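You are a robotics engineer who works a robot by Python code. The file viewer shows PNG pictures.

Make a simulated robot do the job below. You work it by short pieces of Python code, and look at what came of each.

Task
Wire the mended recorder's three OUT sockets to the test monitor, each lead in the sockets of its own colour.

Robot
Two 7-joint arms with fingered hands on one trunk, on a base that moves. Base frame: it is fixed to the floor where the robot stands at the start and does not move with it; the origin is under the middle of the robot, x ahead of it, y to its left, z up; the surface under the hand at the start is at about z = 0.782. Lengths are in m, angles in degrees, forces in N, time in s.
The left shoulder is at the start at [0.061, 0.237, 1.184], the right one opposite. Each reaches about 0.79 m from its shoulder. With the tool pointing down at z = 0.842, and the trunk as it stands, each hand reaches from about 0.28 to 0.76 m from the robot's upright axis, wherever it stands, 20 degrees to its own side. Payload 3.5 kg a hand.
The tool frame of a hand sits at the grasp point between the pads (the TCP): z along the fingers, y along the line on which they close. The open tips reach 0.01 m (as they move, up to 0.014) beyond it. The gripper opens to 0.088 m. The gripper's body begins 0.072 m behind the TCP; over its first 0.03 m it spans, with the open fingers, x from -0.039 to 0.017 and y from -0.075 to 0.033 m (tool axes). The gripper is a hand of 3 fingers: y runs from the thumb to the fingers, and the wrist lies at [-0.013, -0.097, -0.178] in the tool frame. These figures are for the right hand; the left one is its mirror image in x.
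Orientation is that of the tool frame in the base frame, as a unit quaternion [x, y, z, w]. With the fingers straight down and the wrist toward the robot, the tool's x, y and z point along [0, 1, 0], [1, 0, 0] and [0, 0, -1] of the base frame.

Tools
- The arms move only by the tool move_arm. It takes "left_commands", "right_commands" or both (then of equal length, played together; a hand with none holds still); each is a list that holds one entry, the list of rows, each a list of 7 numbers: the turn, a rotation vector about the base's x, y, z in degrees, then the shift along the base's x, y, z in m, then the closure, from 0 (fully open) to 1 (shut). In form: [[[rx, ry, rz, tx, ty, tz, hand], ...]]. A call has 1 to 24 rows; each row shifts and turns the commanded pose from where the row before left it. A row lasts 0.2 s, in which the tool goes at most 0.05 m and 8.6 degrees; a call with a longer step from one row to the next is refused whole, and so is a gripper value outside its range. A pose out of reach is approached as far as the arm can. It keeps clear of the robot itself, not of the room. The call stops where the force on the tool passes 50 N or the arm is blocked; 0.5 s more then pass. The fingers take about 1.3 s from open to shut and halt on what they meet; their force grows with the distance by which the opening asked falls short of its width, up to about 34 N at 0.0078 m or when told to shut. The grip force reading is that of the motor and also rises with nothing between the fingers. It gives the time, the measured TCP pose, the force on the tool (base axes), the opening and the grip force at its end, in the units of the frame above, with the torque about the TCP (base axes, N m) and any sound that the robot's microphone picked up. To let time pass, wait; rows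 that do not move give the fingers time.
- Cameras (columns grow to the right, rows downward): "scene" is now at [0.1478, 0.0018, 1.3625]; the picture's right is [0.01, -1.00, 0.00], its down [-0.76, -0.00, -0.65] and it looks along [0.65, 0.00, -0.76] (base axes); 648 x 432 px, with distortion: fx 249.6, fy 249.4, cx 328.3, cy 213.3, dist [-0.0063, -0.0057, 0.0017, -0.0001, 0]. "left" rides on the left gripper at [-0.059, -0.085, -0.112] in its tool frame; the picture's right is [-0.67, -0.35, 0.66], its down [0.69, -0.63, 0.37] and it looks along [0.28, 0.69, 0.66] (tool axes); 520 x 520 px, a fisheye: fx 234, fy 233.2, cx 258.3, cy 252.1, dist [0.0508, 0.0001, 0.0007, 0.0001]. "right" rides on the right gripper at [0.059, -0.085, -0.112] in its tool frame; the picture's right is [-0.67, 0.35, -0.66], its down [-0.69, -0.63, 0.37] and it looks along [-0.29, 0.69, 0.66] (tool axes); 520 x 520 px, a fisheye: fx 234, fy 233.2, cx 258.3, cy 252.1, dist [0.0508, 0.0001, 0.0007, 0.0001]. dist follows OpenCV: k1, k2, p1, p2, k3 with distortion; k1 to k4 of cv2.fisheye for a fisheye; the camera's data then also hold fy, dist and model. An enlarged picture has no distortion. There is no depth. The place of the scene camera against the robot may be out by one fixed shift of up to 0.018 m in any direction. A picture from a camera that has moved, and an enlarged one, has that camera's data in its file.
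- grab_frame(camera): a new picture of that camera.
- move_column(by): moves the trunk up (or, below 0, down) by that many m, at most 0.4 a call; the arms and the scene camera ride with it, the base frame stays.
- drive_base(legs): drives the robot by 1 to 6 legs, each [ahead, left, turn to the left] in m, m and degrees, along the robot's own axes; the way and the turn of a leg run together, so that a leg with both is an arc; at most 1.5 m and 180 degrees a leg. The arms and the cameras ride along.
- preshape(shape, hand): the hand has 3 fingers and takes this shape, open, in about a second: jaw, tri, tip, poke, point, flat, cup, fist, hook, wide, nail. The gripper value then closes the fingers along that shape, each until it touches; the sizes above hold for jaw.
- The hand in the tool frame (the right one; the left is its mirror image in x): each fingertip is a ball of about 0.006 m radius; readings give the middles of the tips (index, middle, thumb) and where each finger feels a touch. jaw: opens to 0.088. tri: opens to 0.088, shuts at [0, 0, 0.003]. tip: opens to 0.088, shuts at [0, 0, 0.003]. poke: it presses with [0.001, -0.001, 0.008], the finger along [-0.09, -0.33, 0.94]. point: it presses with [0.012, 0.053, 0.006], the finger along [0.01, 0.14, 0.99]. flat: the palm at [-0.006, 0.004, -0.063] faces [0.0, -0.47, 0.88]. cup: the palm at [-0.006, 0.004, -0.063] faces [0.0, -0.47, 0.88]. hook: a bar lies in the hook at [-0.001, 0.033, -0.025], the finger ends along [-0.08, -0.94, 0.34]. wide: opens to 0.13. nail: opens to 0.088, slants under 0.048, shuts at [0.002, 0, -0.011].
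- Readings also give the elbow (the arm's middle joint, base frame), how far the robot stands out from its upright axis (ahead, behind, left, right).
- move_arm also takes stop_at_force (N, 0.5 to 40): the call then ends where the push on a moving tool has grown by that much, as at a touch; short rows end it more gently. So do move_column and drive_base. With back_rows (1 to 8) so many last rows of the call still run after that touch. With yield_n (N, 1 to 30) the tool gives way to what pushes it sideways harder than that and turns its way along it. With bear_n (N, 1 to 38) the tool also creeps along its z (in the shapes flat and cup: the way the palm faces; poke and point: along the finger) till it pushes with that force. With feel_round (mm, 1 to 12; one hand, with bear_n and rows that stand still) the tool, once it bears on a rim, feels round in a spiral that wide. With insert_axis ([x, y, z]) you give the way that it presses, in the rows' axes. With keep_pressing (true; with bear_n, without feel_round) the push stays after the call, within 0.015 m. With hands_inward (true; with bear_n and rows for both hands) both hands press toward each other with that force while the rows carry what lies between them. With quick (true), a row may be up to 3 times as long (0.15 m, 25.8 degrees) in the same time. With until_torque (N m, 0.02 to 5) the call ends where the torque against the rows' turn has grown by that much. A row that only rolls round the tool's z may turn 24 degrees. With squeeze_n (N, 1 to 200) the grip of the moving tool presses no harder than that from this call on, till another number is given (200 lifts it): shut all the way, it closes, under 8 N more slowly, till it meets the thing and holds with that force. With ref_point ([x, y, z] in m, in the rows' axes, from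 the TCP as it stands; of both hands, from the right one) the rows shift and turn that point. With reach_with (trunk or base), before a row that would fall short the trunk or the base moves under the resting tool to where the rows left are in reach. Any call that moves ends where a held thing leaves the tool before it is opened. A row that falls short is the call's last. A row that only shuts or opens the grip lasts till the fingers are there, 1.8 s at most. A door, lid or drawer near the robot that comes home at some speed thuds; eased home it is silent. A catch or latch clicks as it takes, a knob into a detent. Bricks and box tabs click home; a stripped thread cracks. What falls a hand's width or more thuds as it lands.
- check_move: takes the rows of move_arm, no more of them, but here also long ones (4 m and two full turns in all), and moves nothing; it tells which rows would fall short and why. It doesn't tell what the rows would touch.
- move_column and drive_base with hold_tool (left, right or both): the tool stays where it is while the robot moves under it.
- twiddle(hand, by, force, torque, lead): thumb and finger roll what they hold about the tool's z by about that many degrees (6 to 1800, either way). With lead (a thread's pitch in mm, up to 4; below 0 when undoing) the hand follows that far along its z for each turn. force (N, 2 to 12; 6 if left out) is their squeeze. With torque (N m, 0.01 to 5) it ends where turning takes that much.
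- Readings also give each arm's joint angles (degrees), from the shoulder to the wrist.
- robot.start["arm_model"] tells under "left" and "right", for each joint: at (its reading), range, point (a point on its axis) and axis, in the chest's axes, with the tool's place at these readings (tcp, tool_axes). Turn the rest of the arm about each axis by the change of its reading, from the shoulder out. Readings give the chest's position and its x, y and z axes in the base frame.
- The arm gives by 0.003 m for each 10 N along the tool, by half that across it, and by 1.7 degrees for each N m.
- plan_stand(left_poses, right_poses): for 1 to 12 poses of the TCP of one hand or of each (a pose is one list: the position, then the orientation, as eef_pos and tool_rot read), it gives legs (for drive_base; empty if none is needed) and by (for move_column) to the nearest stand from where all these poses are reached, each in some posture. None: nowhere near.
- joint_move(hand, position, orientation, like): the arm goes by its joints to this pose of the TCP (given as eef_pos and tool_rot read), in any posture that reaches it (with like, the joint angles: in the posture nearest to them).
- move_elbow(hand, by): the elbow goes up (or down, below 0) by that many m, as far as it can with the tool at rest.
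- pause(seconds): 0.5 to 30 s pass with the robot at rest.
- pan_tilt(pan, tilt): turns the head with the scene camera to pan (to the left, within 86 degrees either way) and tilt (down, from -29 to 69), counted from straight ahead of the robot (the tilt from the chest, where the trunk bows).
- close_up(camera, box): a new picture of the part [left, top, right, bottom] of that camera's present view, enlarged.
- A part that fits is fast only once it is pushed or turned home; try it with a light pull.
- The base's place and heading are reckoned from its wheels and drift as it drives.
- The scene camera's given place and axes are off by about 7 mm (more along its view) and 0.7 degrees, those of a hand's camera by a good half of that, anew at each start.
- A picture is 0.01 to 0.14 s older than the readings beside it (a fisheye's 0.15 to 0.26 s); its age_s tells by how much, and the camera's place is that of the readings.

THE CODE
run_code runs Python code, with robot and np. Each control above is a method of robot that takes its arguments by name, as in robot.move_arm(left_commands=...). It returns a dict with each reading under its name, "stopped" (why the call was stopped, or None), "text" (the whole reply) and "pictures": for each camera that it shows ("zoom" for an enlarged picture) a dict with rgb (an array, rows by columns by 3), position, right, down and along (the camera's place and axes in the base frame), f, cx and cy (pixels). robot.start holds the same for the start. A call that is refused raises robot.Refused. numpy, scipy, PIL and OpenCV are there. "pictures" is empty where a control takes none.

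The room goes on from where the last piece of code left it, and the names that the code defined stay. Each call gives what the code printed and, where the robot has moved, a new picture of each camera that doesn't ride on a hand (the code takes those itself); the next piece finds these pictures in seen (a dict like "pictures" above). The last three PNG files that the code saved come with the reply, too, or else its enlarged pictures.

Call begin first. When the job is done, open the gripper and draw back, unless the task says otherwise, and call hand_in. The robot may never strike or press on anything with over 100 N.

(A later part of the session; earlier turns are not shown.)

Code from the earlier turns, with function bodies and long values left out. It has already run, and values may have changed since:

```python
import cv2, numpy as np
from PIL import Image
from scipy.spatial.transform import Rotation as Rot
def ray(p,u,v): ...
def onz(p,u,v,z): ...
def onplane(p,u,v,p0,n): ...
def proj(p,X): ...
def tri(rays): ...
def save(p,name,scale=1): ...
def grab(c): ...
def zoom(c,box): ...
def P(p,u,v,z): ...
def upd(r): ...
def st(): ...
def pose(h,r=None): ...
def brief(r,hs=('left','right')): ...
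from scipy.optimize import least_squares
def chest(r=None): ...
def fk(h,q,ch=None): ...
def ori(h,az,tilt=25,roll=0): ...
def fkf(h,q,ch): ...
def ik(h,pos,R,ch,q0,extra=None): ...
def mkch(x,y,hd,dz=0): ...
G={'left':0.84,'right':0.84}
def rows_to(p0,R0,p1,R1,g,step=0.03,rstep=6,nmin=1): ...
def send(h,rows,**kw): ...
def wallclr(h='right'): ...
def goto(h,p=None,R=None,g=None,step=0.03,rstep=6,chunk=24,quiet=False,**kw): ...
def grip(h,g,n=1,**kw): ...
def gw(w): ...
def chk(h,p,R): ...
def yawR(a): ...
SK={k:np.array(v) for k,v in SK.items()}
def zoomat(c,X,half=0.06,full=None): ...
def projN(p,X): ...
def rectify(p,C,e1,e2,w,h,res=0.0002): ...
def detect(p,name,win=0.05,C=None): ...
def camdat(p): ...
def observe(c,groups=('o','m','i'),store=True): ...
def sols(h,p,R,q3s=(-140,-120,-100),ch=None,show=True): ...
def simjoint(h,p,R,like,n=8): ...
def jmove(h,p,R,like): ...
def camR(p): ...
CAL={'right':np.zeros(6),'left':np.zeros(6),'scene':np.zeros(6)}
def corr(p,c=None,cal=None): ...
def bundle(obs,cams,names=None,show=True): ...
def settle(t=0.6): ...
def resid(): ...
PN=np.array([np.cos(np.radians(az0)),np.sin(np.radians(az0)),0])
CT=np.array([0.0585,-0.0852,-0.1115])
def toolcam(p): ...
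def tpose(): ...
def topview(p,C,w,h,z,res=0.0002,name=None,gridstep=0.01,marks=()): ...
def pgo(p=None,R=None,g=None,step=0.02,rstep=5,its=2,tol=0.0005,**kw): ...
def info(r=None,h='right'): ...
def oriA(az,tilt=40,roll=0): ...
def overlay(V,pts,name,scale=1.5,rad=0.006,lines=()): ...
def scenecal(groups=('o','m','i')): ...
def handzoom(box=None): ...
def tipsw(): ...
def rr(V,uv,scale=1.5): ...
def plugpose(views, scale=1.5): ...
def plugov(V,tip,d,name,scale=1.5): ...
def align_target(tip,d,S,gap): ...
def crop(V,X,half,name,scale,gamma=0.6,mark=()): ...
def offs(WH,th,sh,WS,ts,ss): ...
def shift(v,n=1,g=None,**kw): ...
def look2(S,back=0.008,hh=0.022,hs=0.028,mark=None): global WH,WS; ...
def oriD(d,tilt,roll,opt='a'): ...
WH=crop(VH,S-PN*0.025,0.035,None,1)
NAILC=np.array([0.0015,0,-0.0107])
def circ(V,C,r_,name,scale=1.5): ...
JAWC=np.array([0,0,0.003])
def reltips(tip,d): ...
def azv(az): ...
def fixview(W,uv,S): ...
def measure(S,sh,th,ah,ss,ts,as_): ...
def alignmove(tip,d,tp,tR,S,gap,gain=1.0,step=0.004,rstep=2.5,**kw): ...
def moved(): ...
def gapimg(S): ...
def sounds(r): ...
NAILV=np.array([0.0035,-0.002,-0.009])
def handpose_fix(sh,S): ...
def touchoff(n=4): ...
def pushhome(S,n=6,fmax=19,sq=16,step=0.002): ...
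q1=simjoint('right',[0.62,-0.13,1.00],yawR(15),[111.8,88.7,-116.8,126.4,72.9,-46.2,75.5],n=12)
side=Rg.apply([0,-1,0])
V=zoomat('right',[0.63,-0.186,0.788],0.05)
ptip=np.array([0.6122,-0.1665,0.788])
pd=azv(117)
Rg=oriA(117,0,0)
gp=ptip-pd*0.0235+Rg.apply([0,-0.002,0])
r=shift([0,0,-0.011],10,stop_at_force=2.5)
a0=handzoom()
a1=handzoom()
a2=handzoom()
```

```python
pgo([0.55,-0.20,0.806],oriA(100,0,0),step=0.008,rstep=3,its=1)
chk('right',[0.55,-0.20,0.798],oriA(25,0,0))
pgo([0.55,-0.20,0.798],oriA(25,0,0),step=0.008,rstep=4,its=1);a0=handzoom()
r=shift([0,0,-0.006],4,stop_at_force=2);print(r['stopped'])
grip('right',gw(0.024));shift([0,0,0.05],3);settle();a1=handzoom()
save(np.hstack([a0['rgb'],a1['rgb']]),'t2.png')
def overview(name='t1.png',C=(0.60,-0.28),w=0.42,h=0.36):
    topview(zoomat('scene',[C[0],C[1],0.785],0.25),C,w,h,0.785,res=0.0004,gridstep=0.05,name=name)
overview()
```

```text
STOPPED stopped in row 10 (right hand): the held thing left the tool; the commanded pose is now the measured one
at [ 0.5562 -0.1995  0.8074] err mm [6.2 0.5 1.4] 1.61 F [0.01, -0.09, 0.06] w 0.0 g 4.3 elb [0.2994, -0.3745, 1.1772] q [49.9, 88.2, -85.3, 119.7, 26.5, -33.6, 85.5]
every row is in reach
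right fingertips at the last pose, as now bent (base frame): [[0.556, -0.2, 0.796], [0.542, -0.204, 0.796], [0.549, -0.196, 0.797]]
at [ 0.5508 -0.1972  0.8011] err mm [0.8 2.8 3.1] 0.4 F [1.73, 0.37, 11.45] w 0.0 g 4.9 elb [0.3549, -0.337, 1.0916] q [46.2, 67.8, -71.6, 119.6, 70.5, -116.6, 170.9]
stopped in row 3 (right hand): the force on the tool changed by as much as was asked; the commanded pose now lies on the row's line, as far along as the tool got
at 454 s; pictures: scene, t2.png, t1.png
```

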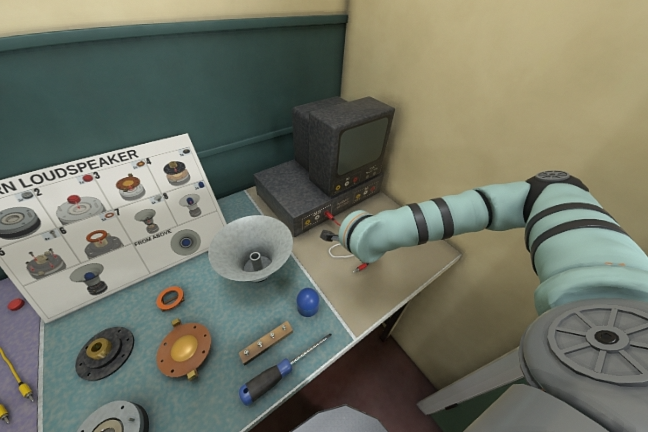

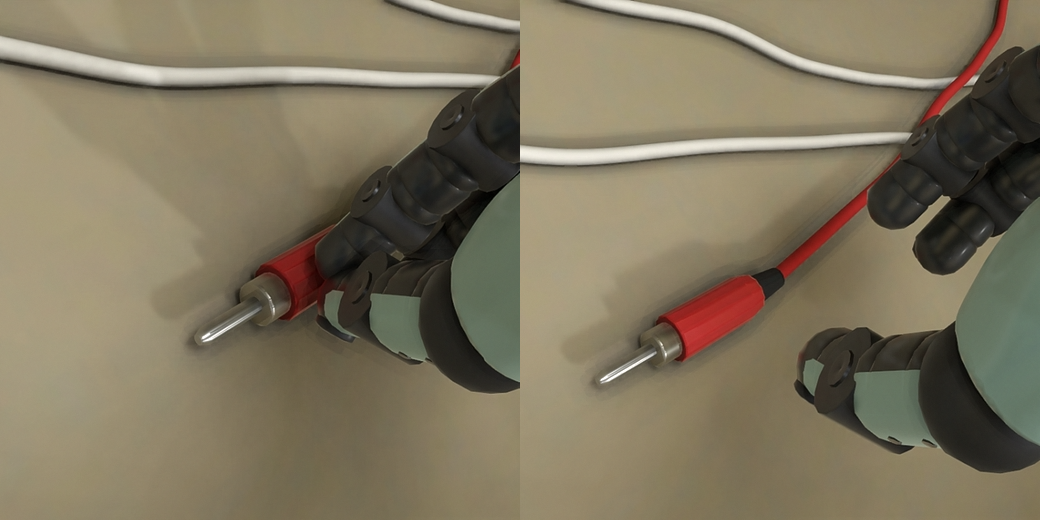

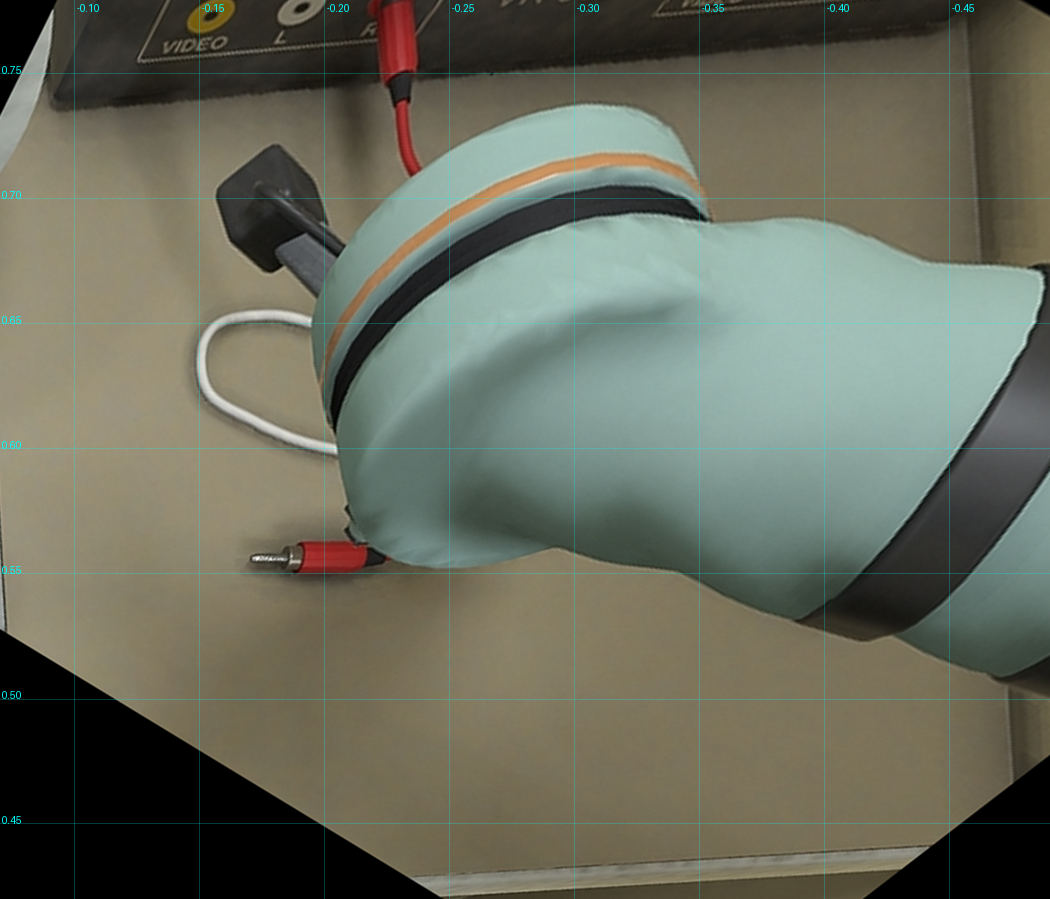

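```python
for az in (90,70,50,30):
    print(az);sols('right',[.556,-.20,.779],ori('right',az,28,2),q3s=(-140,-120))
chk('right',[0.60,-0.19,0.90],yawR(0))
goto('right',[0.60,-0.19,0.90],yawR(-10),chunk=2)
r=upd(robot.move_elbow(hand='right',by=0.06));settle();brief(st(),('right',))
overview()
```

```text
90
     [  87   51 -140   65  -42   87  -51] elb [ 0.471 -0.251  1.171]
     [  79   57 -120   65  -61   93  -44] elb [ 0.448 -0.28   1.152]
     [  68   61  -99   66  162 -100 -157] elb [ 0.424 -0.299  1.126]
70
     [  86   57 -140   70  -29   78  -39] elb [ 0.454 -0.276  1.18 ]
     [  77   64 -120   71  -47   81  -30] elb [ 0.427 -0.303  1.161]
50
     [  86   64 -140   78  -15   65  -28] elb [ 0.432 -0.299  1.192]
     [  76   70 -120   79  -34   66  -16] elb [ 0.402 -0.325  1.171]
30
     [  86   70 -140   88    2   49  -21] elb [ 0.41  -0.318  1.202]
     [  75   76 -120   88  -19   48   -5] elb [ 0.377 -0.342  1.181]
every row is in reach
right fingertips at the last pose, as now bent (base frame): [[0.619, -0.185, 0.896], [0.618, -0.2, 0.896], [0.582, -0.19, 0.897]]
right at [ 0.6021 -0.1898  0.8984] err [ 0.0021  0.0002 -0.0016] 0.13 F [-0.3, 0.2, 0.6] w 0.0255 g 0.1 elb [0.3076, -0.374, 1.1752] q [48.6, 86.7, -61.9, 125.5, 57.8, -67.2, 96.1]
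t 459.4 stopped None
right [0.602, -0.1894, 0.8984] [0.767, 0.642, 0.001, 0.0] F [-0.3, -0.7, -0.5] M [-0.03, 0.01, 0.0] w 0.0255 g 0.0 elb [0.3358, -0.3587, 1.2356] q [81.5, 88.0, -102.6, 125.3, 49.8, -57.0, 107.1]
at 459 s; pictures: scene, t1.png
```

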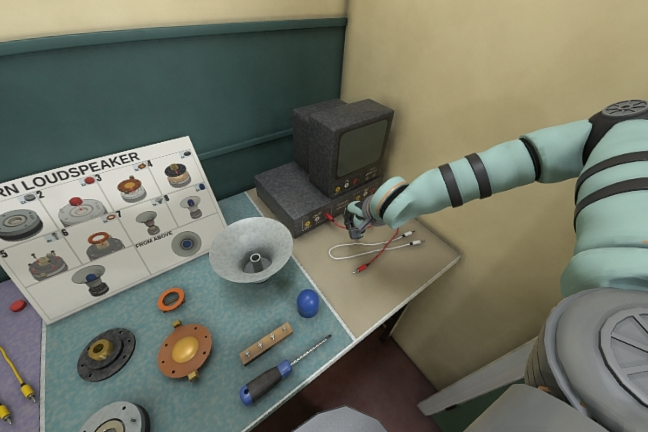

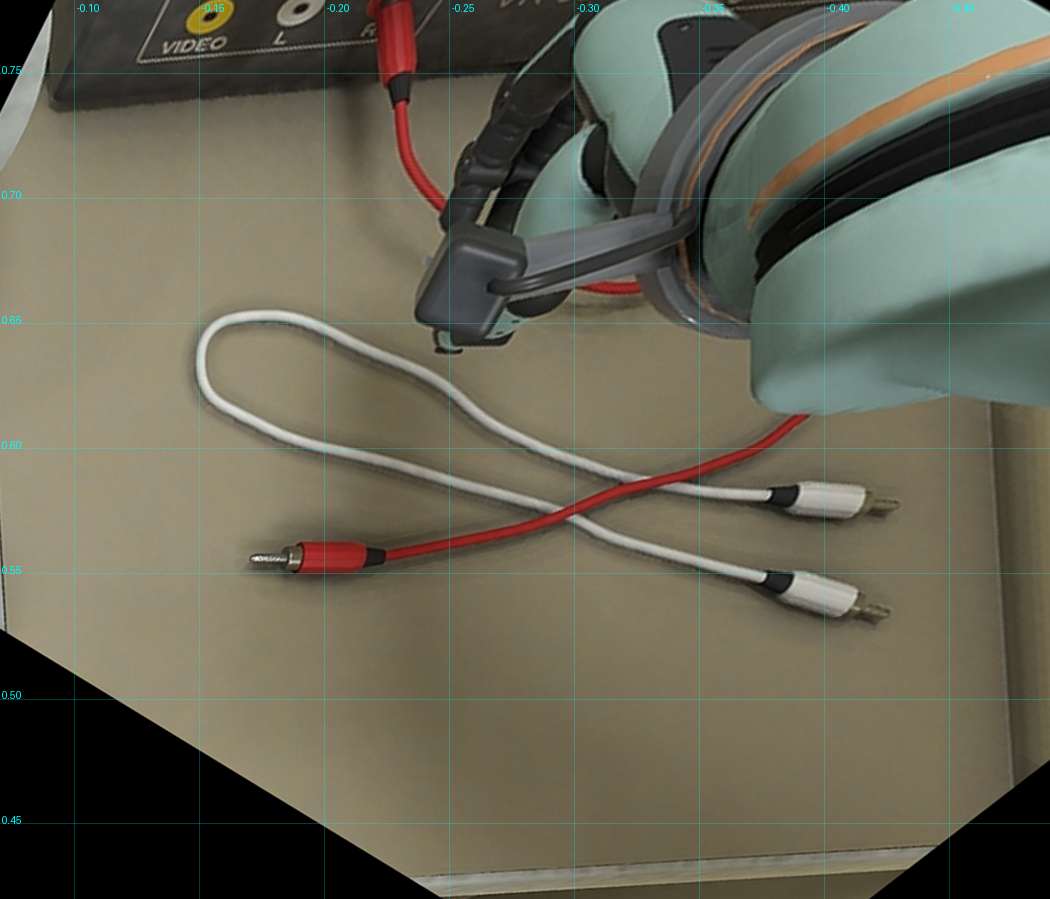

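```python
r=upd(robot.preshape(shape='nail',hand='right'));G['right']=0
grip('right',gw(0.024))
goto('right',[0.60,-0.19,0.95],None,chunk=2)
q1=simjoint('right',[0.56,-0.19,0.90],ori('right',80,28,2),[100,65,-140,80,-40,85,-45],n=10)
```

```text
right at [ 0.6001 -0.1905  0.951 ] err [ 0.0001 -0.0005  0.001 ] 0.0 F [-0.1, -0.4, -0.3] w 0.0244 g 0.1 elb [0.3147, -0.3624, 1.2572] q [88.0, 93.6, -100.4, 128.9, 61.6, -59.8, 99.7]
target [ 105.   64. -143.   82.  -42.   89.  -38.] 0.0 0.0
 tcp [ 0.597 -0.19   0.954] cam [ 0.523 -0.117  1.066] wr [ 0.498 -0.186  1.131] elb [ 0.312 -0.362  1.26 ]
 tcp [ 0.628 -0.173  0.947] cam [ 0.525 -0.123  1.048] wr [ 0.516 -0.194  1.116] elb [ 0.328 -0.357  1.258]
 tcp [ 0.651 -0.156  0.941] cam [ 0.526 -0.137  1.027] wr [ 0.533 -0.202  1.101] elb [ 0.344 -0.35   1.257]
 tcp [ 0.663 -0.14   0.934] cam [ 0.53  -0.158  1.006] wr [ 0.549 -0.211  1.087] elb [ 0.359 -0.343  1.257]
 tcp [ 0.664 -0.127  0.925] cam [ 0.538 -0.185  0.987] wr [ 0.564 -0.22   1.075] elb [ 0.374 -0.334  1.257]
 tcp [ 0.655 -0.12   0.913] cam [ 0.551 -0.215  0.973] wr [ 0.579 -0.231  1.066] elb [ 0.388 -0.325  1.259]
 tcp [ 0.636 -0.122  0.902] cam [ 0.569 -0.244  0.964] wr [ 0.593 -0.242  1.06 ] elb [ 0.401 -0.314  1.261]
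 tcp [ 0.611 -0.135  0.893] cam [ 0.588 -0.269  0.962] wr [ 0.608 -0.254  1.058] elb [ 0.413 -0.303  1.264]
 tcp [ 0.585 -0.159  0.891] cam [ 0.607 -0.29   0.966] wr [ 0.622 -0.266  1.06 ] elb [ 0.425 -0.291  1.267]
 tcp [ 0.56 -0.19  0.9 ] cam [ 0.623 -0.307  0.974] wr [ 0.637 -0.277  1.067] elb [ 0.436 -0.278  1.271]
at 463 s; pictures: scene
```

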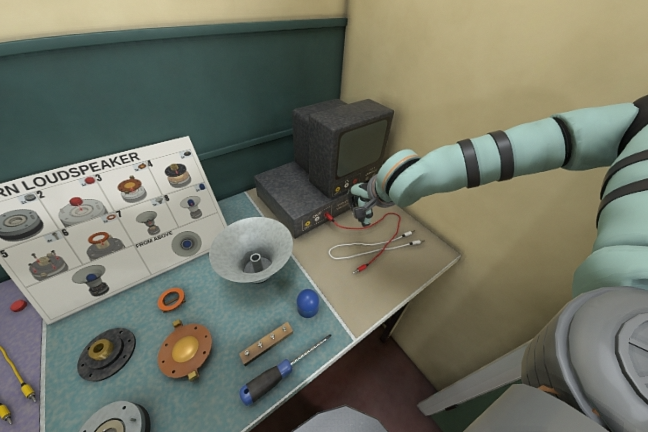

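```python
q1=simjoint('right',[0.56,-0.225,0.95],ori('right',80,28,2),[100,65,-140,80,-40,85,-45],n=6)
jmove('right',[0.56,-0.225,0.95],ori('right',80,28,2),q1)
Rg=ori('right',90,28,0)
goto('right',np.array([0.556,-0.20,0.83])-Rg.apply(NAILC),Rg,chunk=3);settle()
V=zoomat('right',[0.556,-0.20,0.788],0.05);topview(V,[0.556,-0.20],0.10,0.09,0.7885,res=0.000125,name='t1.png')
topview(zoomat('scene',[0.556,-0.20,0.788],0.05),[0.556,-0.20],0.10,0.09,0.7885,res=0.000125,name='t2.png')
```

```text
target [ 111.   69. -145.   80.  -49.  100.  -43.] 0.0 0.0
 tcp [ 0.597 -0.19   0.954] cam [ 0.523 -0.117  1.066] wr [ 0.498 -0.186  1.131] elb [ 0.312 -0.362  1.26 ]
 tcp [ 0.653 -0.163  0.954] cam [ 0.529 -0.139  1.039] wr [ 0.531 -0.206  1.111] elb [ 0.336 -0.353  1.261]
 tcp [ 0.672 -0.14   0.95 ] cam [ 0.539 -0.187  1.009] wr [ 0.561 -0.229  1.095] elb [ 0.358 -0.341  1.265]
 tcp [ 0.653 -0.136  0.938] cam [ 0.566 -0.248  0.993] wr [ 0.588 -0.255  1.088] elb [ 0.379 -0.327  1.272]
 tcp [ 0.608 -0.166  0.929] cam [ 0.599 -0.301  0.999] wr [ 0.613 -0.284  1.095] elb [ 0.397 -0.31   1.282]
 tcp [ 0.56  -0.225  0.95 ] cam [ 0.623 -0.342  1.024] wr [ 0.637 -0.312  1.117] elb [ 0.413 -0.292  1.294]
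t 466.0 stopped None
right [0.56, -0.2257, 0.9494] [-0.626, 0.741, 0.141, 0.2] F [-0.3, -0.3, -0.5] M [0.02, -0.01, -0.01] w 0.0244 g 0.0 elb [0.4018, -0.3021, 1.2905] q [109.7, 72.9, -140.1, 81.7, -53.6, 100.7, -40.5]
right at [ 0.5555 -0.1924  0.8214] err [-0.0005  0.0013  0.0001] 0.6 F [-0.3, -0.2, -0.5] w 0.0244 g 0.0 elb [0.4462, -0.2794, 1.1877] q [85.3, 60.2, -123.3, 71.1, -61.1, 96.5, -42.0]
at 469 s; pictures: scene, t1.png, t2.png
```

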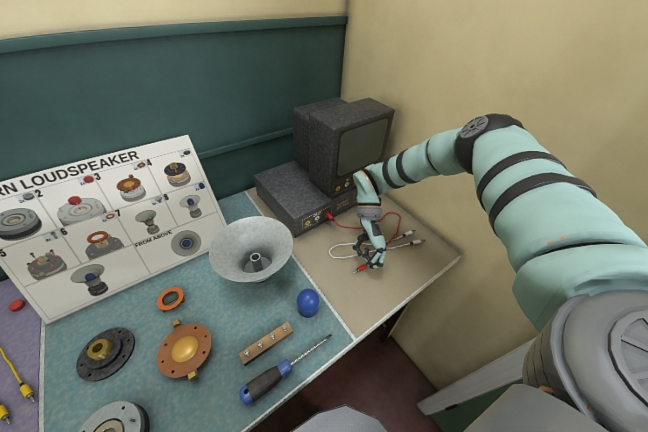

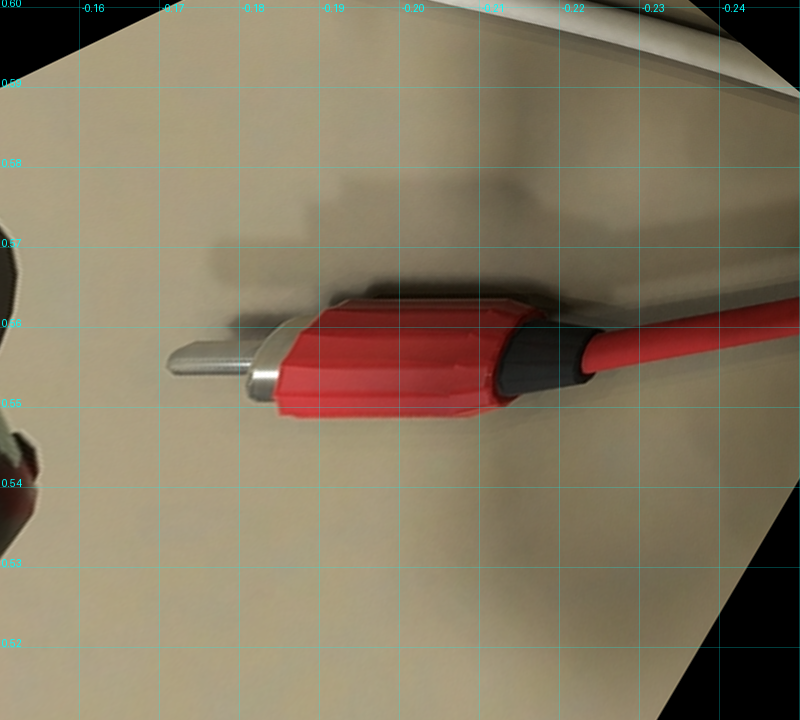

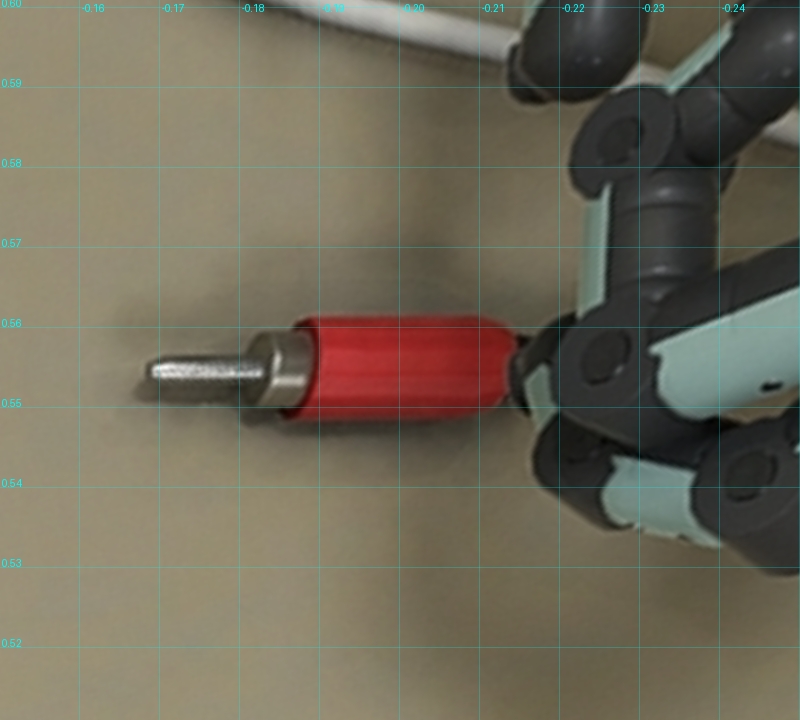

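```python
class Abort(Exception): pass
def nailpick(ptip,az,opt='b',tilt=28,roll=0.5,along=0.032,off=0.0):
    pd=azv(az);Rg=ori('right',az,tilt,roll) if opt=='b' else oriA(az,tilt,roll)
    gp=np.array([ptip[0],ptip[1],0.788])-pd*along+Rg.apply([0,off,0])
    pgo(gp+[0,0,0.02]-Rg.apply(NAILC),Rg,step=0.01,its=1)
    pgo(gp+[0,0,0.009]-Rg.apply(NAILC),Rg,step=0.006,its=1)
    r=shift([0,0,-0.013],13,stop_at_force=3);print(r['stopped']);settle();print(tipsw().round(4).tolist(),st().get('right_touch'),st()['right_mean force'])
    return gp
def nailclose(lift=0.016):
    a0=handzoom()
    r=grip('right',1.0,squeeze_n=5);settle();print(tipsw().round(4).tolist(),st()['right_width'],st()['right_mean force']);a1=handzoom()
    r=shift([0,0,lift],2,squeeze_n=8);print(r['stopped']);settle();touchoff(2);a2=handzoom()
    save(np.hstack([h['rgb'][60:450,180:520] for h in (a0,a1,a2)]),'t1.png')
gp=nailpick([0.5555,-0.170],90)
if tipsw()[[0,2],2].mean()<0.7908: nailclose()
save(zoomat('scene',gp+[0,0,0.015],0.04),'t2.png',1.5)
```

```text
at [ 0.5563 -0.1971  0.7978] err mm [ 0.8 -1.5 -1.5] 0.6 F [-0.01, -0.21, -0.09] w 0.0244 g 0.0 elb [0.4492, -0.2813, 1.1709] q [82.0, 58.4, -122.3, 68.2, -60.6, 94.0, -43.2]
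at [ 0.556  -0.1961  0.7888] err mm [ 0.4 -0.5  0.5] 0.44 F [-0.3, -0.42, -0.59] w 0.0244 g 0.0 elb [0.4529, -0.2753, 1.1631] q [80.6, 57.3, -122.0, 66.6, -60.1, 94.0, -43.0]
stopped in row 12 (right hand): the force on the tool changed by as much as was asked; the commanded pose now lies on the row's line, as far along as the tool got
[[0.5378, -0.2002, 0.7892], [0.5587, -0.2041, 0.819], [0.5748, -0.1994, 0.7916]] [[0.0048, 0.0147, -0.0041], None, None] [-0.03, 0.6, 1.22]
[[0.5468, -0.2011, 0.7897], [0.5575, -0.2084, 0.827], [0.5683, -0.2013, 0.7913]] 0.008 [-0.95, 1.04, 1.68]
None
touch-centre (tool) mm [[-1.4, -4.6, -0.9], [0.1, 6.4, 2.0]] axial [ 4.7 -6.2] perp up [ 0.1 -0.2] [[0.0031, 0.0084, -0.0093], [-0.0081, -0.0035, -0.046], [0.0018, -0.0134, -0.0126]] F [ 0.   0.1 -0.5]
at 480 s; pictures: scene, t1.png, t2.png
```

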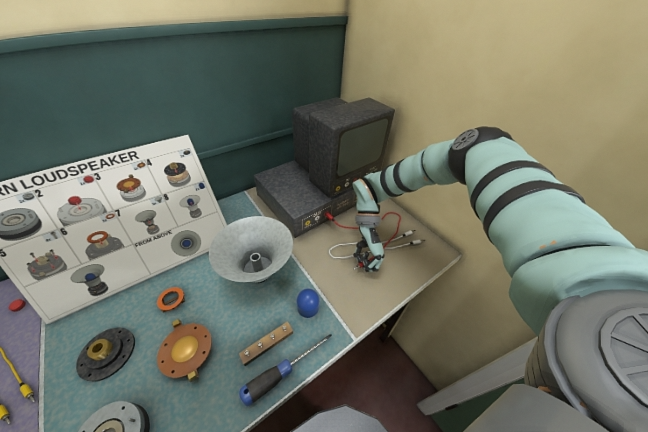

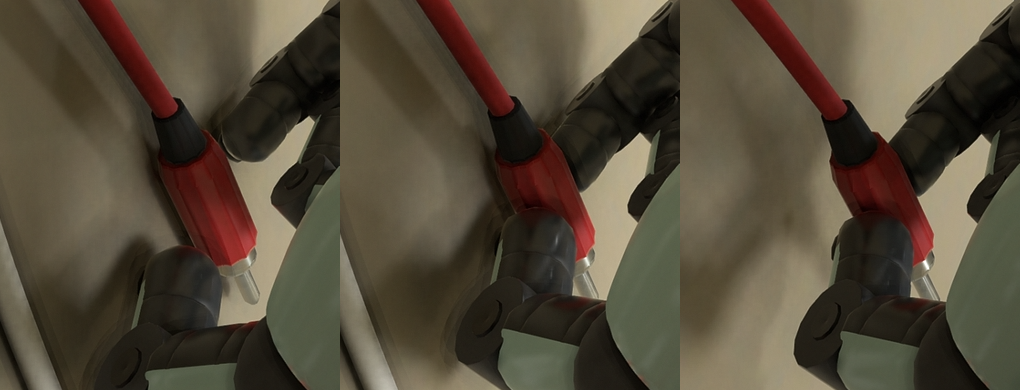

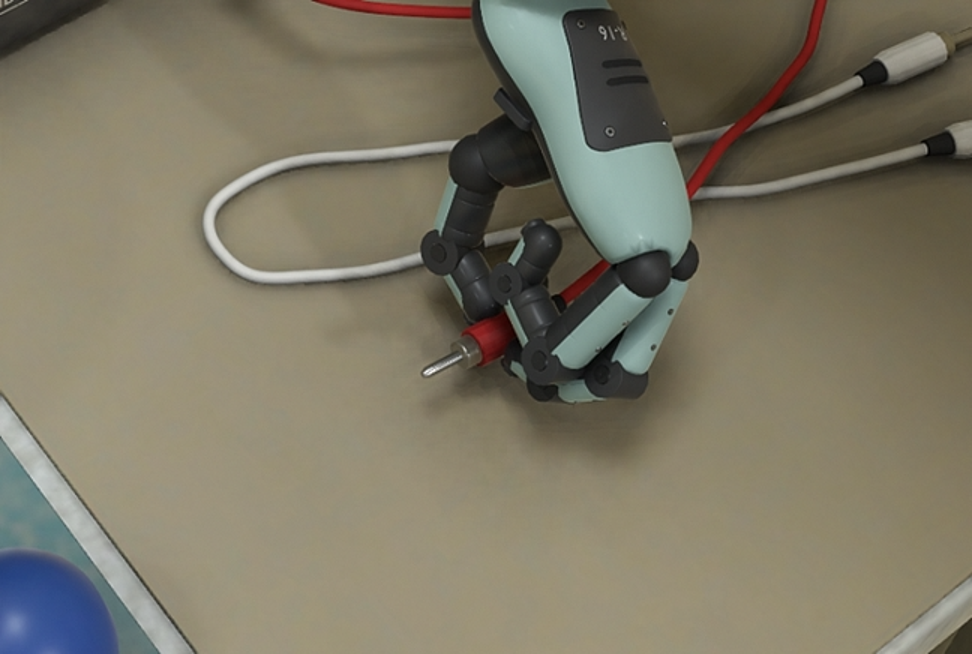

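```python
def carry(P_,Rg,step=0.012,rstep=4):
    p0,R0=tpose();rows=rows_to(p0,R0,np.array(P_)-Rg.apply(NAILC),Rg,G['right'],step,rstep)
    for i in range(0,len(rows),12):
        r=send('right',rows[i:i+12])
        if r['stopped']: print(r['stopped']);raise Abort()
    print('w',r['right_width'],'g',r['right_grip_force'],'F',r['right_wrist_force'],'elb',r['right_elbow'],'q',r['right_joint angles'])
S=SK['mr'];hs=[]
try:
    for P_,Rg in [([0.58,-0.22,0.86],ori('right',75,28,5)),([0.64,-0.27,0.89],ori('right',40,28,15)),(S-PN*0.06,ori('right',5.5,28,25))]:
        carry(P_,Rg);hs.append(handzoom()['rgb'][60:450,180:520])
except Abort: pass
settle();save(np.hstack(hs),'t3.png')
VS=zoomat('scene',[0.66,-0.3,0.84],0.18);save(VS,'t4.png',1.5)
scenecal();look2(S,0.04,0.04,0.055)
Image.open('t4.png').save('t5.png')
```

```text
w 0.0066 g 3.7 F [-0.3, -0.3, -0.7] elb [0.4187, -0.308, 1.2072] q [85.8, 68.8, -118.6, 73.7, -56.1, 90.3, -32.1]
w 0.0066 g 4.1 F [1.0, -0.4, -0.5] elb [0.3805, -0.3365, 1.2235] q [86.0, 78.3, -113.6, 75.8, -44.7, 67.5, -1.1]
w 0.0067 g 3.2 F [0.5, -0.5, -0.6] elb [0.3972, -0.3243, 1.2366] q [90.3, 75.1, -119.4, 72.1, -43.4, 42.1, 37.9]
scene ['oy', 'ow', 'my', 'mw', 'mr', 'iy']
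scene cal [-6.0628  2.109   6.475 ] [0.2521 0.0672 0.6263] res 0.16841223258268204
at 487 s; pictures: scene, t1.png, t2.png, t5.png
```

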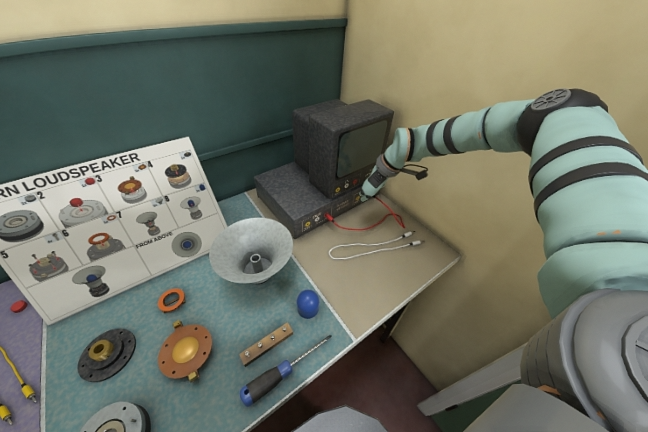

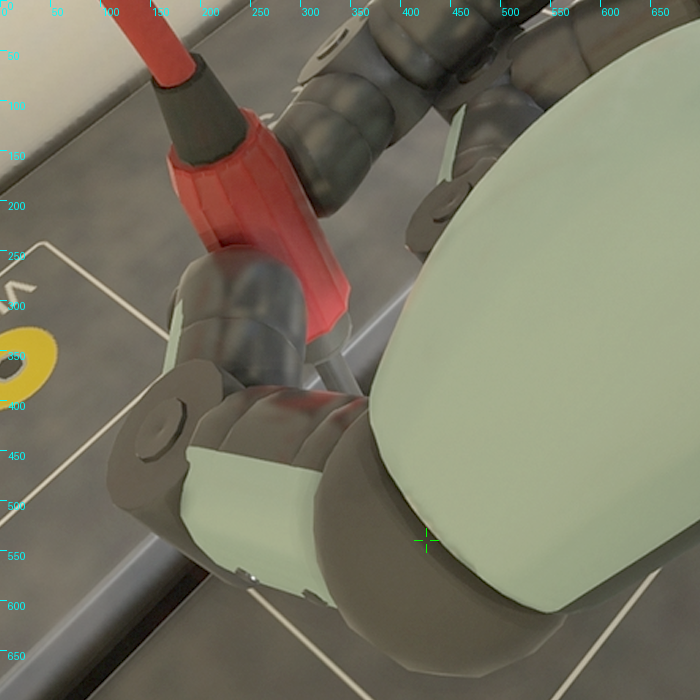

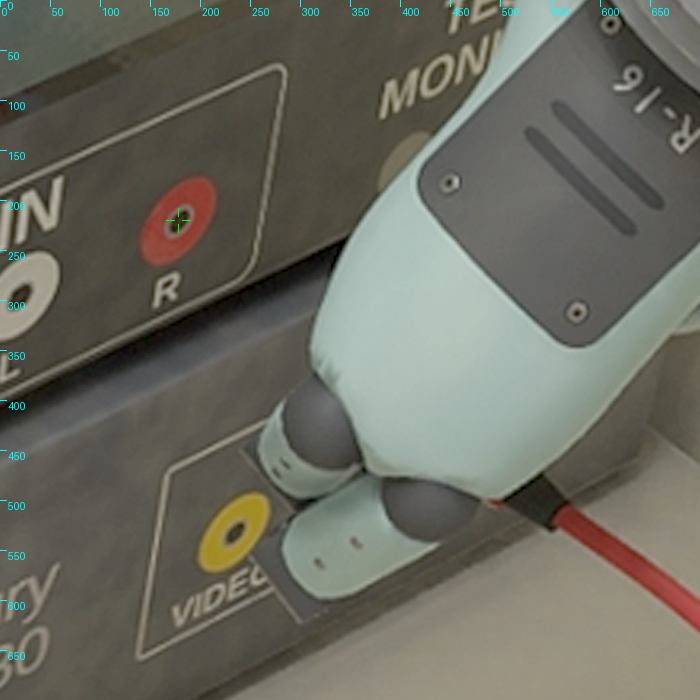

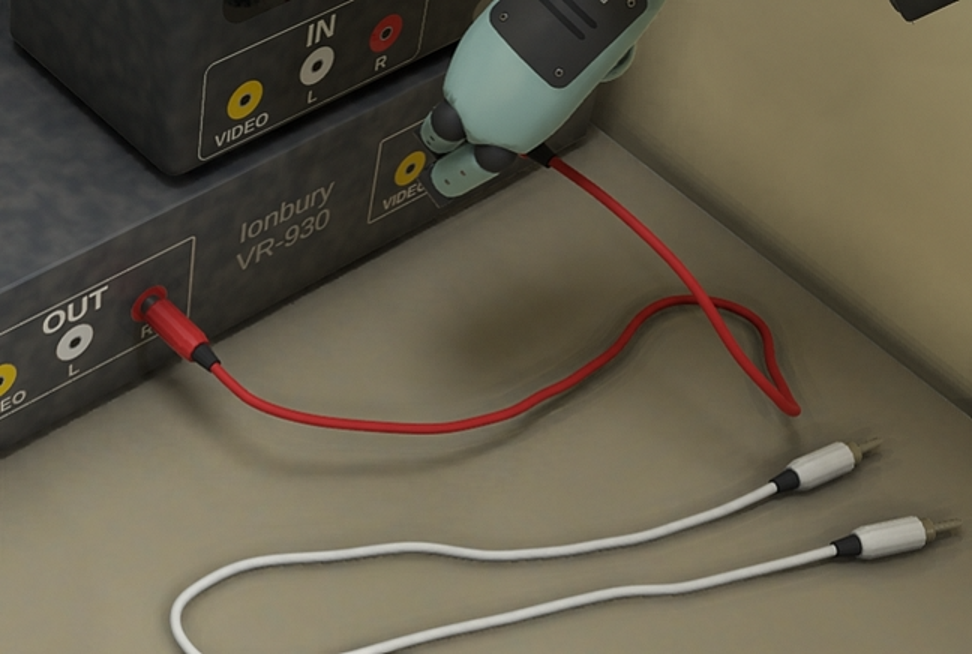

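```python
CTL=CT*[-1,1,1]
def leftR(yaw=0,pitch=0,roll=0):
    R0=Rot.from_matrix(np.array([[0,0,1],[0,-1,0],[1,0,0.]]).T)
    return Rot.from_euler('z',yaw,degrees=True)*Rot.from_euler('y',pitch,degrees=True)*Rot.from_euler('x',roll,degrees=True)*R0
def leftview(cam,R):
    p=np.array(cam)-R.apply(CTL);out=[]
    M=R.apply(np.array([[-0.67,-0.35,0.66],[0.69,-0.63,0.37],[0.28,0.69,0.66]]))
    for nm in ('mr','my','oy'):
        c=M@(SK[nm]-cam);t=np.arctan2(np.hypot(c[0],c[1]),c[2]);out.append((nm,np.round(260+234*t*(1+0.05*t*t)*c[:2]/np.hypot(c[0],c[1])).tolist()))
    print('tcp',p.round(3),'wrist',(p+R.apply([0.013,-0.097,-0.178])).round(3),out);return p
def solsL(p,R):
    for seed in ([80,20,-70,60,60,-50,0],[80,20,-70,60,-60,50,0],[65,60,-28,100,117,-100,90],[80,20,-70,60,100,-50,100],[80,20,-70,60,0,-50,-100]):
        q,ep,er,pts=ik('left',p,R,chest(),np.array(seed,float))
        if ep<0.001: print('   ',q.round(),pts[3].round(3))
for ypr in [(0,0,0),(-15,10,0),(-15,15,15)]:
    R=leftR(*ypr);p=leftview(np.array([0.68,0.02,0.98]),R);solsL(p,R)
print(st()['left_joint angles'])
```

```text
tcp [ 0.792 -0.065  1.038] wrist [0.614 0.032 1.051] [('mr', [254.0, 84.0]), ('my', [270.0, 80.0]), ('oy', [380.0, 16.0])]
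    [ 82.   4. -77.  61. -15. -45.  26.] [0.514 0.296 1.103]
    [ 75.   2. -65.  61. -19. -41.  13.] [0.501 0.295 1.071]
    [ 94.   5. -96.  61.  -5. -51.  47.] [0.522 0.282 1.157]
    [ 58. -13. -32.  60. 142.  26. 134.] [0.441 0.257 1.008]
    [ 61.  -9. -39.  60. -25. -29. -21.] [0.456 0.27  1.017]
tcp [ 0.774 -0.093  1.018] wrist [0.632 0.045 1.062] [('mr', [292.0, 148.0]), ('my', [308.0, 147.0]), ('oy', [415.0, 97.0])]
    [ 74.   3. -61.  60.   4. -21. -16.] [0.504 0.302 1.072]
    [ 82.   6. -74.  60.  -7. -22.  12.] [0.518 0.305 1.107]
    [ 87.   7. -83.  60. -12. -24.  29.] [0.523 0.302 1.13 ]
    [ 94.   7. -95.  60. -17. -27.  48.] [0.526 0.293 1.16 ]
    [ 64.  -6. -39.  59.  23. -24. -61.] [0.469 0.279 1.027]
tcp [ 0.767 -0.104  0.984] wrist [0.634 0.025 1.067] [('mr', [250.0, 198.0]), ('my', [265.0, 195.0]), ('oy', [362.0, 135.0])]
    [ 88.   3. -81.  53.  30. -22. -24.] [0.515 0.279 1.128]
    [  76.   -2.  -58.   53. -158.   29.  111.] [0.496 0.277 1.077]
    [ 94.   3. -92.  53.  22. -19.  -3.] [0.517 0.272 1.155]
    [ 71.  -6. -47.  53.  37. -33. -66.] [0.482 0.268 1.057]
[63.7, 95.0, -26.4, 133.6, 116.8, -101.1, 91.1]
at 487 s; pictures: none, as the robot has not moved
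```

```python
RL=leftR(0,12,5);pL=leftview(np.array([0.68,0.025,0.98]),RL)
q1=simjoint('left',[0.70,0.05,1.14],RL,[95,25,-85,85,-10,-40,25],n=10)
```

```text
tcp [ 0.8   -0.065  1.007] wrist [0.63  0.031 1.065] [('mr', [236.0, 116.0]), ('my', [251.0, 115.0]), ('oy', [361.0, 67.0])]
target [103.  37. -86. 112.  33. -67.  30.] 0.0 0.0
 tcp [0.577 0.414 1.153] cam [0.49  0.358 1.265] wr [0.481 0.431 1.331] elb [0.337 0.667 1.256]
 tcp [0.61  0.391 1.148] cam [0.508 0.344 1.251] wr [0.503 0.416 1.319] elb [0.368 0.657 1.242]
 tcp [0.641 0.363 1.144] cam [0.525 0.325 1.235] wr [0.523 0.393 1.307] elb [0.399 0.642 1.233]
 tcp [0.668 0.329 1.141] cam [0.539 0.302 1.218] wr [0.539 0.365 1.294] elb [0.429 0.622 1.227]
 tcp [0.69  0.291 1.139] cam [0.55  0.276 1.199] wr [0.55  0.331 1.281] elb [0.457 0.597 1.226]
 tcp [0.706 0.247 1.138] cam [0.559 0.248 1.18 ] wr [0.556 0.293 1.267] elb [0.481 0.568 1.228]
 tcp [0.716 0.201 1.138] cam [0.566 0.22  1.161] wr [0.557 0.254 1.252] elb [0.502 0.535 1.232]
 tcp [0.719 0.151 1.14 ] cam [0.572 0.192 1.142] wr [0.552 0.215 1.236] elb [0.518 0.5   1.24 ]
 tcp [0.714 0.101 1.141] cam [0.576 0.165 1.126] wr [0.543 0.179 1.218] elb [0.529 0.464 1.249]
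 tcp [0.7  0.05 1.14] cam [0.58  0.14  1.113] wr [0.53  0.145 1.198] elb [0.534 0.426 1.26 ]
at 487 s; pictures: none, as the robot has not moved
```

```python
jmove('left',[0.70,0.05,1.14],RL,q1)
chk('left',pL,RL)
goto('left',pL,RL,step=0.02);settle();info()
a=grab('left');save(a,'t1.png',1.5)
VL=zoomat('left',S-PN*0.03,0.07);save(VL,'t2.png',1.5)
```

```text
t 489.5 stopped None
left [0.7001, 0.0501, 1.1393] [0.778, -0.037, 0.627, -0.028] F [0.6, 0.8, -0.9] M [-0.03, 0.0, 0.0] w 0.0135 g 0.0 elb [0.5338, 0.4275, 1.2631] q [104.3, 38.1, -85.6, 112.8, 33.9, -67.3, 29.5]
every row is in reach
left fingertips at the last pose, as now bent (base frame): [[0.801, -0.078, 1.001], [0.804, -0.079, 1.015], [0.803, -0.051, 1.008]]
left at [ 0.7986 -0.0649  1.008 ] err [-0.001   0.0001  0.0014] 0.22 F [-0.6, 0.9, 0.5] w 0.0135 g 0.0 elb [0.5216, 0.2856, 1.1571] q [93.9, 6.0, -91.6, 59.4, 10.3, -41.0, 28.2]
right_eef_pos: [0.7105, -0.3248, 0.8902]
right_tool_rot: [-0.099, 0.943, -0.198, 0.247]
right_wrist_force: [-0.4, -0.8, -0.3]
right_mean force: [-0.4, 0.36, -0.21]
right_moment: [0.0, 0.02, 0.04]
right_width: 0.0075
right_grip_force: 3.2
right_fingertips: [[0.003, 0.0072, -0.011], [-0.0079, -0.0033, -0.0464], [0.003, -0.0124, -0.012]]
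right_touch: [[0.0019, 0.0037, -0.0109], -, [0.0027, -0.0067, -0.0116]]
right_joint angles: [92.8, 75.2, -122.3, 73.0, -41.3, 41.4, 37.6]
right_elbow: [0.3971, -0.3222, 1.2391]
at 493 s; pictures: scene, t1.png, t2.png
```

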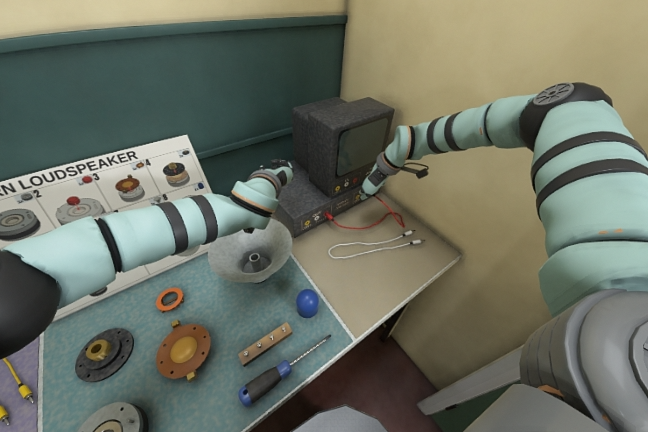

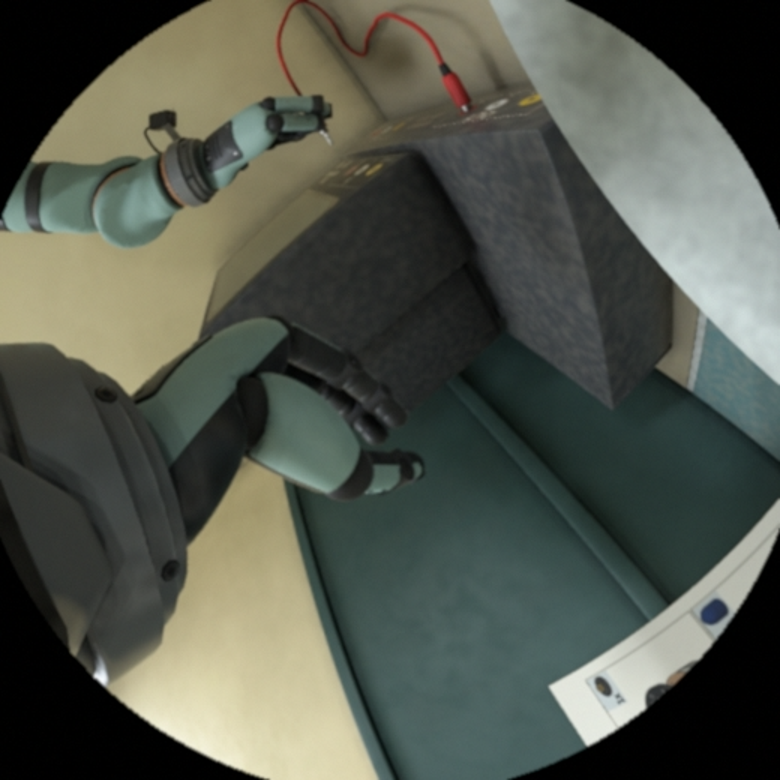

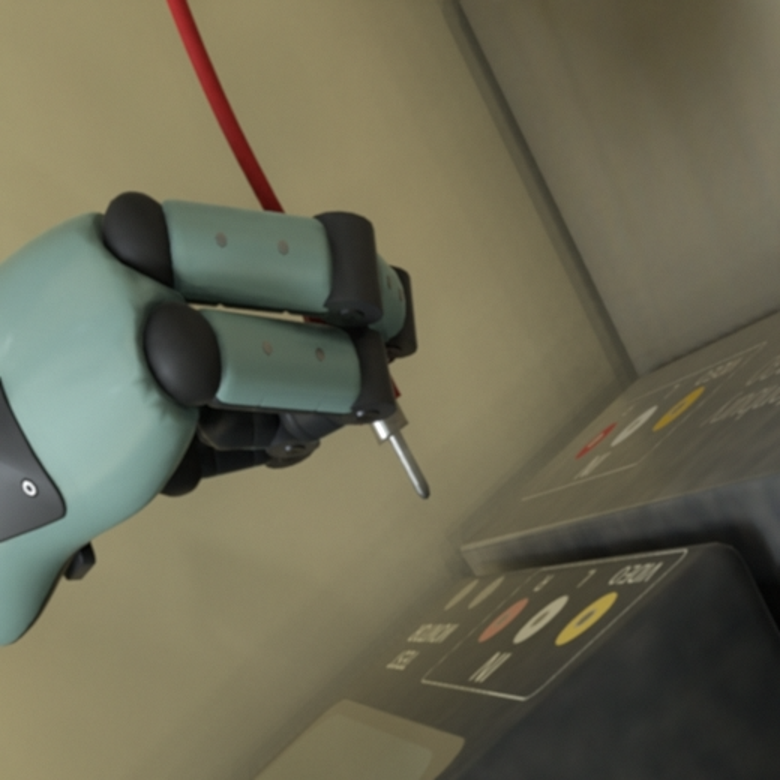

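```python
def autoshift(c,groups=('o','m','i'),prior=0.0008,skip=()):
    o=[x for x in observe(c,groups,False) if x[1] not in skip]
    if not o: return np.zeros(3)
    A_=np.eye(3)/prior**2;b_=np.zeros(3)
    for _,nm,p,d_ in o:
        oo,dd=ray(corr(p),*d_);M=np.eye(3)-np.outer(dd,dd);A_+=M/0.0003**2;b_+=M@(SK[nm]-oo)/0.0003**2
    s=np.linalg.solve(A_,b_)
    res=[np.linalg.norm(np.cross(SK[nm]-ray(corr(p),*d_)[0]-s,ray(corr(p),*d_)[1])) for _,nm,p,d_ in o]
    print('  shift mm',(s*1000).round(1),'res',(np.array(res)*1000).round(1));return s
def shifted(V,s):
    V=dict(V);V['position']=np.array(V['position'])+s;return V
def lookB(S,back=0.02,hl=0.028,mark=None,extra=()):
    global WH,WL
    s=autoshift('right');tp,tR=tpose();C=tp+tR.apply(NAILV)
    WH=crop(shifted(zoomat('right',C,0.03),s),C+s,0.026,'t1.png',1,mark=[S,*extra])
    WL=crop(zoomat('left',S-PN*back,hl*1.3),S-PN*back,hl,'t2.png',1,gamma=0.8,mark=[S,*extra])
lookB(S,0.02)
o=observe('left',store=False)
```

```text
right ['iy', 'iw', 'ir']
  shift mm [-0.6 -0.7 -0.3] res [0.1 0.1 0.1]
left []
at 493 s; pictures: t1.png, t2.png
```

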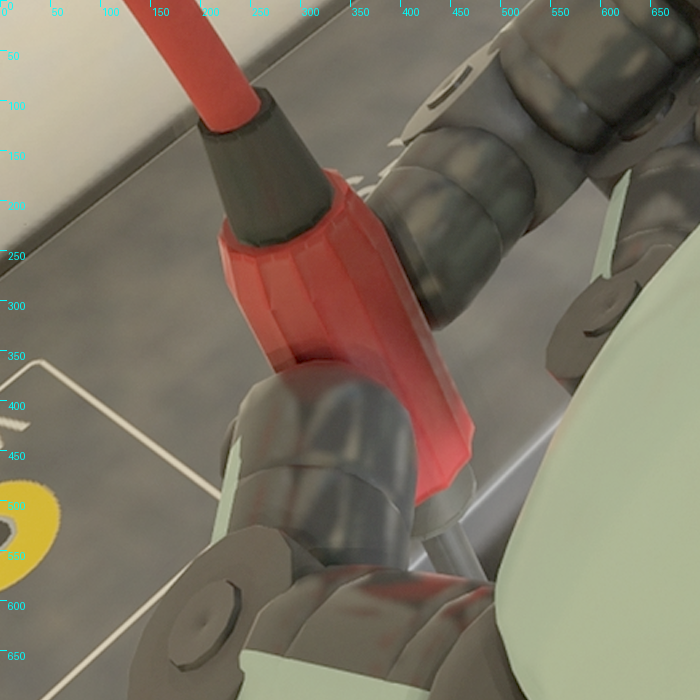

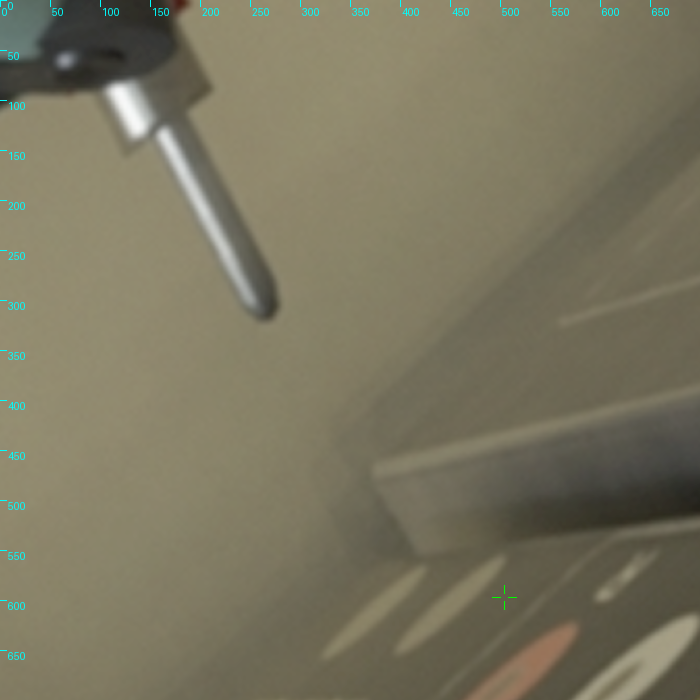

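```python
def fitcam(c,o,sp=0.004,sr=0.008,x0=None,sig=0.0003):
    x0=np.zeros(6) if x0 is None else x0
    def f(x):
        e=[]
        for _,nm,p,d_ in o:
            oo,dd=ray(corr(p,c,x),*d_);v=SK[nm]-oo;e.append((v-dd*(v@dd))/sig)
        return np.r_[np.concatenate(e),(x[:3]-x0[:3])/sp,(x[3:]-x0[3:])/sr]
    s=least_squares(f,CAL[c],x_scale=0.001);CAL[c]=s.x;print(c,'cal',(s.x[:3]*1000).round(1),np.degrees(s.x[3:]).round(2),'res',(np.linalg.norm(s.fun[:-6].reshape(-1,3),axis=1)*sig*1000).round(1))
man=dict(mr=(503,620),mw=(540,620),my=(587,620),ir=(597,440),iw=(635,425),iy=(679,409))
fitcam('left',[('left',k_,camdat(VL),((u+0.5)/1.5-0.5,(v+0.5)/1.5-0.5)) for k_,(u,v) in man.items()])
o=observe('left',store=False)
if len(o)>=4: fitcam('left',o)
lookB(S,0.016,0.03)
```

```text
left cal [ 1.1 -1.7 -5.9] [ 0.3   0.04 -0.08] res [0.2 0.2 0.3 0.4 0.3 0.2]
left []
right ['iy', 'iw', 'ir']
  shift mm [-0.6 -0.7 -0.3] res [0.1 0.1 0.1]
at 493 s; pictures: t1.png, t2.png
```

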